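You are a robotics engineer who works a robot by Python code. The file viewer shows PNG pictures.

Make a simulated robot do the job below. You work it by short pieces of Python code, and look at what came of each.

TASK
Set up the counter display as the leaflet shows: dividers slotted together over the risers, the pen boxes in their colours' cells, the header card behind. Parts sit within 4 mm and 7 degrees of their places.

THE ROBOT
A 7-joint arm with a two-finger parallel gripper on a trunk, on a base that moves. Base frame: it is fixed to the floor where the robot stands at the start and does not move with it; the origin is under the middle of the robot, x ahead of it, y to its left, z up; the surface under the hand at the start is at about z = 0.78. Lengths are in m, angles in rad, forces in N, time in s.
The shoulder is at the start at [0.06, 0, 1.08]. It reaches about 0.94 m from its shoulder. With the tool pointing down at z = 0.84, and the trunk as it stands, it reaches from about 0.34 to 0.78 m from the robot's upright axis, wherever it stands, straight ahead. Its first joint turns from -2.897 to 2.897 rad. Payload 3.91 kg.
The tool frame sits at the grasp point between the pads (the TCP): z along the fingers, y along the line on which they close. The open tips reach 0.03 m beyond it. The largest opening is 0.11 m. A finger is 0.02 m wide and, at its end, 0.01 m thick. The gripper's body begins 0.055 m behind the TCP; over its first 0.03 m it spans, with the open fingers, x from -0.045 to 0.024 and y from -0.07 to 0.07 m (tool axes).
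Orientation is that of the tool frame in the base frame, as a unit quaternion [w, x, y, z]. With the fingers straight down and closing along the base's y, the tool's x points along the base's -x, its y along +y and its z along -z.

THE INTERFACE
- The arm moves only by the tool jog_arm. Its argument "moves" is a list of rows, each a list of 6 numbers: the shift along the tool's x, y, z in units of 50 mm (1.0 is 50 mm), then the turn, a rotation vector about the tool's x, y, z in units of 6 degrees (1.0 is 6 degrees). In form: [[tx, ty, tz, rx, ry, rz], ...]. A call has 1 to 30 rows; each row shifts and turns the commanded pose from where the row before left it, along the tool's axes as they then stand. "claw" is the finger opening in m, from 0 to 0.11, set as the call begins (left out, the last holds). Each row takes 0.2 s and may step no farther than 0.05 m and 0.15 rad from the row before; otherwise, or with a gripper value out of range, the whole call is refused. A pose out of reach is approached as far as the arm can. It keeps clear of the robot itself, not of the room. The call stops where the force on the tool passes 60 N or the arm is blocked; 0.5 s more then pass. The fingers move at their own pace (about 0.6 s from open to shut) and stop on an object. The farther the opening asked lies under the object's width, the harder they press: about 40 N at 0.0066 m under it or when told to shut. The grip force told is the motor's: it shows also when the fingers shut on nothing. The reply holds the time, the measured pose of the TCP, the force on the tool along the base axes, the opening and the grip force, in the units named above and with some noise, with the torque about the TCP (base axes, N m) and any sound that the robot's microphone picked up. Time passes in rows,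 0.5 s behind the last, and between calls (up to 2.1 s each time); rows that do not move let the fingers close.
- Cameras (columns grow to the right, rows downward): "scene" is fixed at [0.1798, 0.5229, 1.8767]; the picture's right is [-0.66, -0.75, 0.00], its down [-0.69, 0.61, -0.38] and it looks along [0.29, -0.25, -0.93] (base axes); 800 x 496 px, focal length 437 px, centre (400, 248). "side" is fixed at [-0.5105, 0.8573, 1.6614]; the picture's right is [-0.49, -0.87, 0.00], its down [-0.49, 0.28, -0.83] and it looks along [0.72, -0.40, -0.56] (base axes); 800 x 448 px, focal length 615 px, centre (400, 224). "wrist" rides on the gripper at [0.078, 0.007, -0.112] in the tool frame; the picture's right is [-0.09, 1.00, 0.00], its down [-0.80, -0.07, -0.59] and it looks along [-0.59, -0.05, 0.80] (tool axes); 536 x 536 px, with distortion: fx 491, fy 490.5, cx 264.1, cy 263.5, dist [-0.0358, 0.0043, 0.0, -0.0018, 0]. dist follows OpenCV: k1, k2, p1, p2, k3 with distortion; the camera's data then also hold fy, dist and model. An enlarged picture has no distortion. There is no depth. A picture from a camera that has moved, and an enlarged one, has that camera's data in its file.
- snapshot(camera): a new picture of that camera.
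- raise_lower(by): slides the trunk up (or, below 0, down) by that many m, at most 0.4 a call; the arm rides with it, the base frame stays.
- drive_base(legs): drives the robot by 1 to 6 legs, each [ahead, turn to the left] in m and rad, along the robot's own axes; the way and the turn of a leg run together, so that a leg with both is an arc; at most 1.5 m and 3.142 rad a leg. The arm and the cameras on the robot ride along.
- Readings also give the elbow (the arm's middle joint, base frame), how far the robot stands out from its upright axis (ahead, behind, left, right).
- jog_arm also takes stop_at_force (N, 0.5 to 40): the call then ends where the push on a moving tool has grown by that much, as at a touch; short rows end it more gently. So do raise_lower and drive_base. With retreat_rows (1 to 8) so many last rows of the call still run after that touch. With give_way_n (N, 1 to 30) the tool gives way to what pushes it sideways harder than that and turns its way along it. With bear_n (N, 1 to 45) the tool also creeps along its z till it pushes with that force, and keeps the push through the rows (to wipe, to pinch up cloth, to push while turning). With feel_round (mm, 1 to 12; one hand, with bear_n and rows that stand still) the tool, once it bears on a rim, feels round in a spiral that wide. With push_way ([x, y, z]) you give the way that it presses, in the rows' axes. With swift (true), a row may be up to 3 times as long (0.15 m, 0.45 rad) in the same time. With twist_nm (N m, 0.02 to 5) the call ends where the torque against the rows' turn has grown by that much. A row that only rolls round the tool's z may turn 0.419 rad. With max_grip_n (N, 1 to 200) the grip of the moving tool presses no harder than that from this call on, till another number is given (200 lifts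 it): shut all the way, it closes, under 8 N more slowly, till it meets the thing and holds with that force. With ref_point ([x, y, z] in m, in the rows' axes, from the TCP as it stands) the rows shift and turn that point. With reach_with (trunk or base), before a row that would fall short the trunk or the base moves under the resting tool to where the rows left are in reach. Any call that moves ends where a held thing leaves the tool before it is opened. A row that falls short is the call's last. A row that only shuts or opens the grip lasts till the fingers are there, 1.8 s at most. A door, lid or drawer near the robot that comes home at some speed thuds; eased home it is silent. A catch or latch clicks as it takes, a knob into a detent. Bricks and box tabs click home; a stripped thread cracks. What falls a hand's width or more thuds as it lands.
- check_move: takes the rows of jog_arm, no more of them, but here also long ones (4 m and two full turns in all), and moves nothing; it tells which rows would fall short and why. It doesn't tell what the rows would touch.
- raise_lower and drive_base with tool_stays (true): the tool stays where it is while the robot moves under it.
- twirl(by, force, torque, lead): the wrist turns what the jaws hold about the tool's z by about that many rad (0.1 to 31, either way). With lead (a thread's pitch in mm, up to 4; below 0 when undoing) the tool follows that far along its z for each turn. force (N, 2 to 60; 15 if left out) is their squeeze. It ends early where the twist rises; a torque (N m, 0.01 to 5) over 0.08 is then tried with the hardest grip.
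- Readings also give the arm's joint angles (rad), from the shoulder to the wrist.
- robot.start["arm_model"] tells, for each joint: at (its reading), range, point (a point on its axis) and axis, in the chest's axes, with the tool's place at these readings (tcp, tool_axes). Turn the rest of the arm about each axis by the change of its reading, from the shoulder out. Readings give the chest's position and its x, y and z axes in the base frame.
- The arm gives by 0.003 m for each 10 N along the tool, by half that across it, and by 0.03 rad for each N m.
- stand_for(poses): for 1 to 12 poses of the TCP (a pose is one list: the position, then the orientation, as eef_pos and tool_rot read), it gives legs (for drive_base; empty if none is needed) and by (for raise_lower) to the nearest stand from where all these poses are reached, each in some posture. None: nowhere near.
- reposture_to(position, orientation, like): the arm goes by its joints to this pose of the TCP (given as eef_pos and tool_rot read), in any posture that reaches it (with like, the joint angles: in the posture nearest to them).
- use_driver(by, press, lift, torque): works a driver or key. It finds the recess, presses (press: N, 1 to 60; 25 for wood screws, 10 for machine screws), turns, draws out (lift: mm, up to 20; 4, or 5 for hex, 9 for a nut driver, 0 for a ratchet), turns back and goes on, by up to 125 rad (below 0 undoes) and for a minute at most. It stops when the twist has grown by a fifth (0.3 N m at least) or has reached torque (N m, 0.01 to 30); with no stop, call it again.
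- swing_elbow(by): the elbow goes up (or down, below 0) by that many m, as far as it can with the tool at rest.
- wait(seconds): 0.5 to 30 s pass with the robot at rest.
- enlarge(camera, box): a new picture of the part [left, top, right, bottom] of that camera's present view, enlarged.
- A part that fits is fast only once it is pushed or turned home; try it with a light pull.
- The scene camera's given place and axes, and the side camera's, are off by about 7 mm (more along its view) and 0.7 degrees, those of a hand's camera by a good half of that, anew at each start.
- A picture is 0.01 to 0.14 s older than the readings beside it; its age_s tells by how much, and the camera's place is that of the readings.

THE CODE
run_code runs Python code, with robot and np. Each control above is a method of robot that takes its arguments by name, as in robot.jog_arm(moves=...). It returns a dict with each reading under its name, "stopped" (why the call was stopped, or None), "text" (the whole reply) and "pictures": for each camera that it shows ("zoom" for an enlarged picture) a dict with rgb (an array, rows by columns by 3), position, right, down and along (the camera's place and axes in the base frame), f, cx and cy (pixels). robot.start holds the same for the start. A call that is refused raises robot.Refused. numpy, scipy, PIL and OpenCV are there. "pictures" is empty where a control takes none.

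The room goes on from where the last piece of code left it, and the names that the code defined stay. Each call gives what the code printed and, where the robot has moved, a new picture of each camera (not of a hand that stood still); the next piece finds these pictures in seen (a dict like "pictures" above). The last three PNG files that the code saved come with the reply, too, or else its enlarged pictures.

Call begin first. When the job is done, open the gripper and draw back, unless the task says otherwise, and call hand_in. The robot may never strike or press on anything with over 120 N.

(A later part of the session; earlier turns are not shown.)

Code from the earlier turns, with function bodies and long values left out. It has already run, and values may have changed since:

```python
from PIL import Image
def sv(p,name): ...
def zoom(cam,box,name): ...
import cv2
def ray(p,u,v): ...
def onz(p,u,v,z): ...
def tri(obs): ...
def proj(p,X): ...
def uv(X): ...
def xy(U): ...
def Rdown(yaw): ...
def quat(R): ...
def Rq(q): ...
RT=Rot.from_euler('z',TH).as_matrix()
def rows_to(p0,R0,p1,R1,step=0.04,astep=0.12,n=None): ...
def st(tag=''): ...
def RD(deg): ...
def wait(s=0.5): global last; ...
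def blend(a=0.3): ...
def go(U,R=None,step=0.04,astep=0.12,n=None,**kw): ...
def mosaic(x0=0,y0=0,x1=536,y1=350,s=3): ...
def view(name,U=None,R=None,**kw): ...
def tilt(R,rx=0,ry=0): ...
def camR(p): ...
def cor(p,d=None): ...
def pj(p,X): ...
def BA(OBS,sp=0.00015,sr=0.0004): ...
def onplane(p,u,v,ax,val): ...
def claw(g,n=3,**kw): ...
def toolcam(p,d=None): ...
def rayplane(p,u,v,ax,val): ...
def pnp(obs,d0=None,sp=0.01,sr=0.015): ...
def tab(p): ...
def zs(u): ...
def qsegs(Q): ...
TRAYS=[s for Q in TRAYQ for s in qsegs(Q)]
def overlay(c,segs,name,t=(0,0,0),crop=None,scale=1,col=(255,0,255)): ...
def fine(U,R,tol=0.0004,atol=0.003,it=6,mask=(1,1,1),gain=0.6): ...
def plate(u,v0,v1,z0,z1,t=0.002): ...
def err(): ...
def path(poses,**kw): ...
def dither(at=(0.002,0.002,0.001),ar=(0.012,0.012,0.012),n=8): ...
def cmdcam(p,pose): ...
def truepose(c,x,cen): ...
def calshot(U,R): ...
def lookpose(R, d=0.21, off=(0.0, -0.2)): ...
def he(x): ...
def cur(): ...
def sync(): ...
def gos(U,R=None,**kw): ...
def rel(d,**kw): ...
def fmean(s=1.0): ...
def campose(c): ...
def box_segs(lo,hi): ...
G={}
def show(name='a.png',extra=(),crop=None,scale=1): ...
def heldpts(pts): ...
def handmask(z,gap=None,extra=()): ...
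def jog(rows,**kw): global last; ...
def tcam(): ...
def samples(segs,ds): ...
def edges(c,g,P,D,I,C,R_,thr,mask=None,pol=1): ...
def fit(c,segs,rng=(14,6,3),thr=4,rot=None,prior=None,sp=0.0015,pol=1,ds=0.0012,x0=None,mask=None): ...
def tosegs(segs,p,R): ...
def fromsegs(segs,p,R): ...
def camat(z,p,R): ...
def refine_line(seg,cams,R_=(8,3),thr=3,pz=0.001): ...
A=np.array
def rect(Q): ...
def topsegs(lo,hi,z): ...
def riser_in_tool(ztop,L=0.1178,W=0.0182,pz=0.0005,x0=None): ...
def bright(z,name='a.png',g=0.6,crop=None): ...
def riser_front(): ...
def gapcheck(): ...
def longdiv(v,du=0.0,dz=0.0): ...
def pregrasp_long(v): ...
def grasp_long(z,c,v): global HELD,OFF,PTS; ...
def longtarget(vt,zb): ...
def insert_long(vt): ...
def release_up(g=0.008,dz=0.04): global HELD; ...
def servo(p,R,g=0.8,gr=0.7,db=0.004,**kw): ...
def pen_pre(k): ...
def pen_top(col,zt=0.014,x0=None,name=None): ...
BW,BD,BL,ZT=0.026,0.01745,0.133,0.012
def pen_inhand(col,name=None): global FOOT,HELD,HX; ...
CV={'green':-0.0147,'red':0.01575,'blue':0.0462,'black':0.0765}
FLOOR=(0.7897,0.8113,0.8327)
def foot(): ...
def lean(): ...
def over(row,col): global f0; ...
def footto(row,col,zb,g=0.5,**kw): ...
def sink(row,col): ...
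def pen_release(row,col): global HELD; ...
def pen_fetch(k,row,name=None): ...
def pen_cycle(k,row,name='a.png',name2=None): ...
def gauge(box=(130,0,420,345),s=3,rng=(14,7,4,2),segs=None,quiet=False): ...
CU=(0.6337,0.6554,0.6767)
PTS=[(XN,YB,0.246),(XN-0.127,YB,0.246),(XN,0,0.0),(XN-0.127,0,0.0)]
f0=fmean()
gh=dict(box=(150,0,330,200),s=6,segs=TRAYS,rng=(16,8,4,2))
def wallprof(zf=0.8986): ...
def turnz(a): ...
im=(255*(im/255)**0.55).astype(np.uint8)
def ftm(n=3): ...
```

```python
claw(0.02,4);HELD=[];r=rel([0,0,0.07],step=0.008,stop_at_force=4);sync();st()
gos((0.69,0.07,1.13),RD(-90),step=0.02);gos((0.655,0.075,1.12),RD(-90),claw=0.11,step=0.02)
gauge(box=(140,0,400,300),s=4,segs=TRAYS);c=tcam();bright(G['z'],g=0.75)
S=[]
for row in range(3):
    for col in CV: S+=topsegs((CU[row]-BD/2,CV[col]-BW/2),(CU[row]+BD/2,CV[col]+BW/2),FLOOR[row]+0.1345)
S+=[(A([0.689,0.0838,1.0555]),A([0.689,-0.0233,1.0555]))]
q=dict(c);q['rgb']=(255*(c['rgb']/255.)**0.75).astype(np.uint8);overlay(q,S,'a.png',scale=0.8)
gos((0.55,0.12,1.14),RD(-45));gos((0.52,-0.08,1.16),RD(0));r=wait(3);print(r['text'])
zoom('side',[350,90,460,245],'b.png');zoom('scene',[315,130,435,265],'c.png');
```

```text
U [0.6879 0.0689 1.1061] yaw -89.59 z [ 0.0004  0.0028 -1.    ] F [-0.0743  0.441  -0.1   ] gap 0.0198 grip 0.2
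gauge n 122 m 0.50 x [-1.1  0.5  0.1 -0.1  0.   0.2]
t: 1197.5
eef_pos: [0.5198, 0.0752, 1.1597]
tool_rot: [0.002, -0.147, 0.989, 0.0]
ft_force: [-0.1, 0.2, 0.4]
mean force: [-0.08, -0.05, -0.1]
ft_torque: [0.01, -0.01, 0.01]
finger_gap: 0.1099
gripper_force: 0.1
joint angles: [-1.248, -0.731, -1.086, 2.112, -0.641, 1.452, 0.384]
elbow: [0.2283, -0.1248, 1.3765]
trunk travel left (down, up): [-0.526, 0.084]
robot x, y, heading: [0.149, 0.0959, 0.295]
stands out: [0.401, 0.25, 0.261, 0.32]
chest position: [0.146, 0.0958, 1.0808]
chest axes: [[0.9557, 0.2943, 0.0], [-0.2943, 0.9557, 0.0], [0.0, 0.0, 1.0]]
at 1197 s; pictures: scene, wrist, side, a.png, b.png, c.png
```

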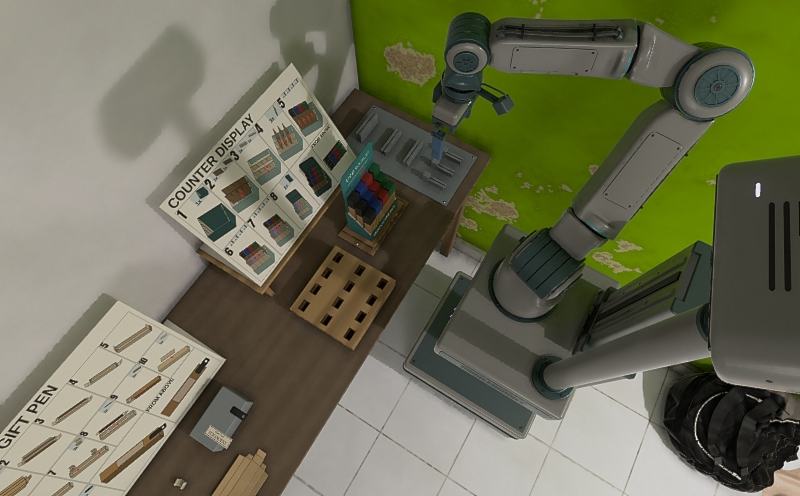

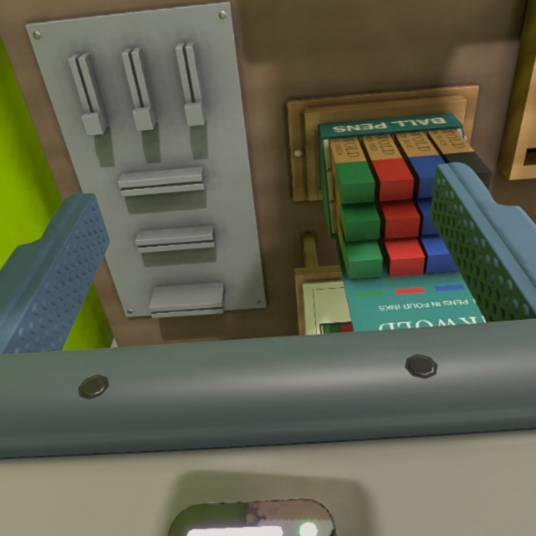

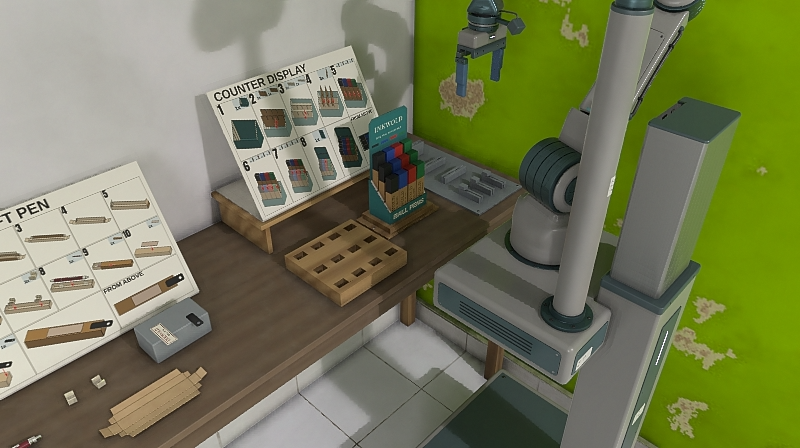

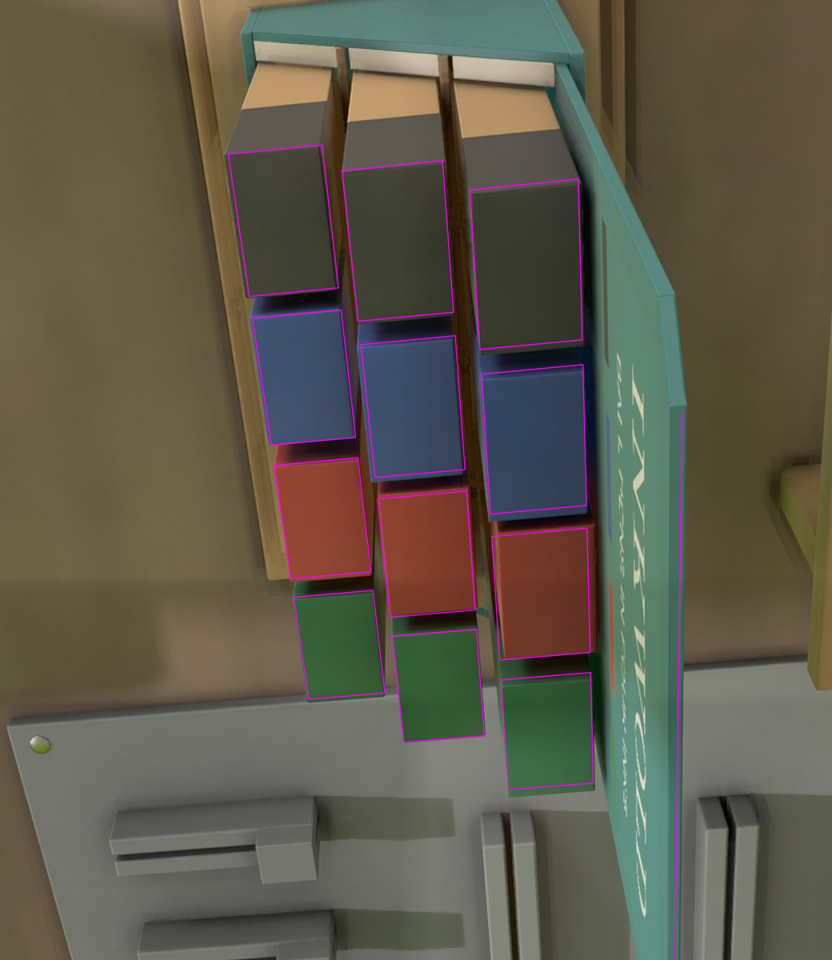

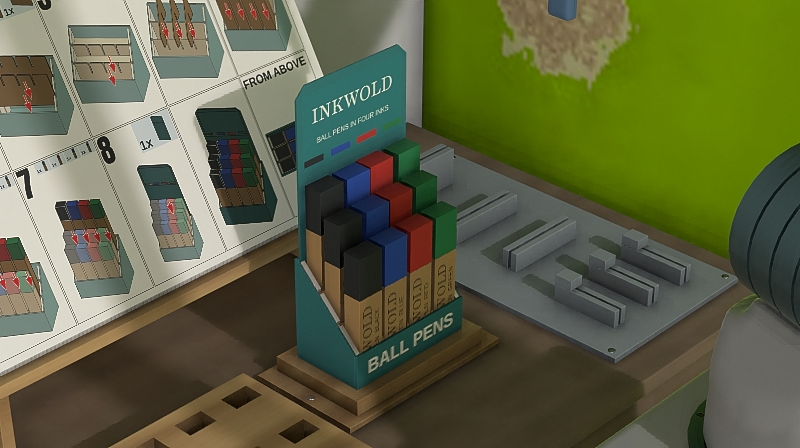

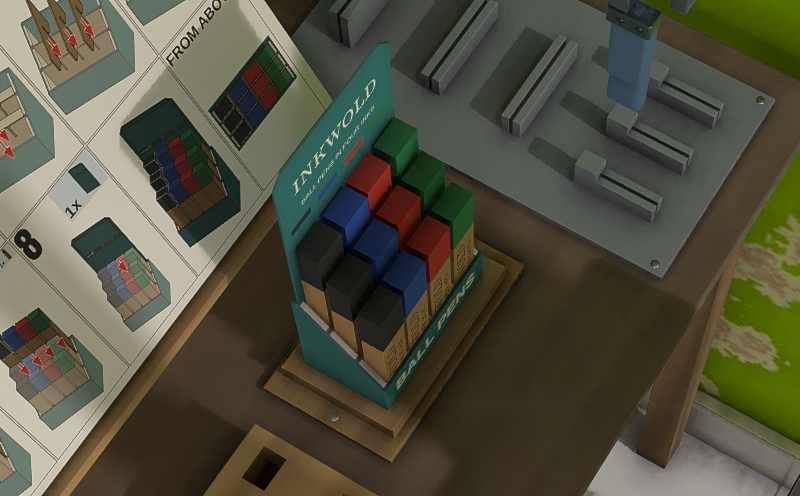

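Request:
hand_in()

```text
Handed in.
```

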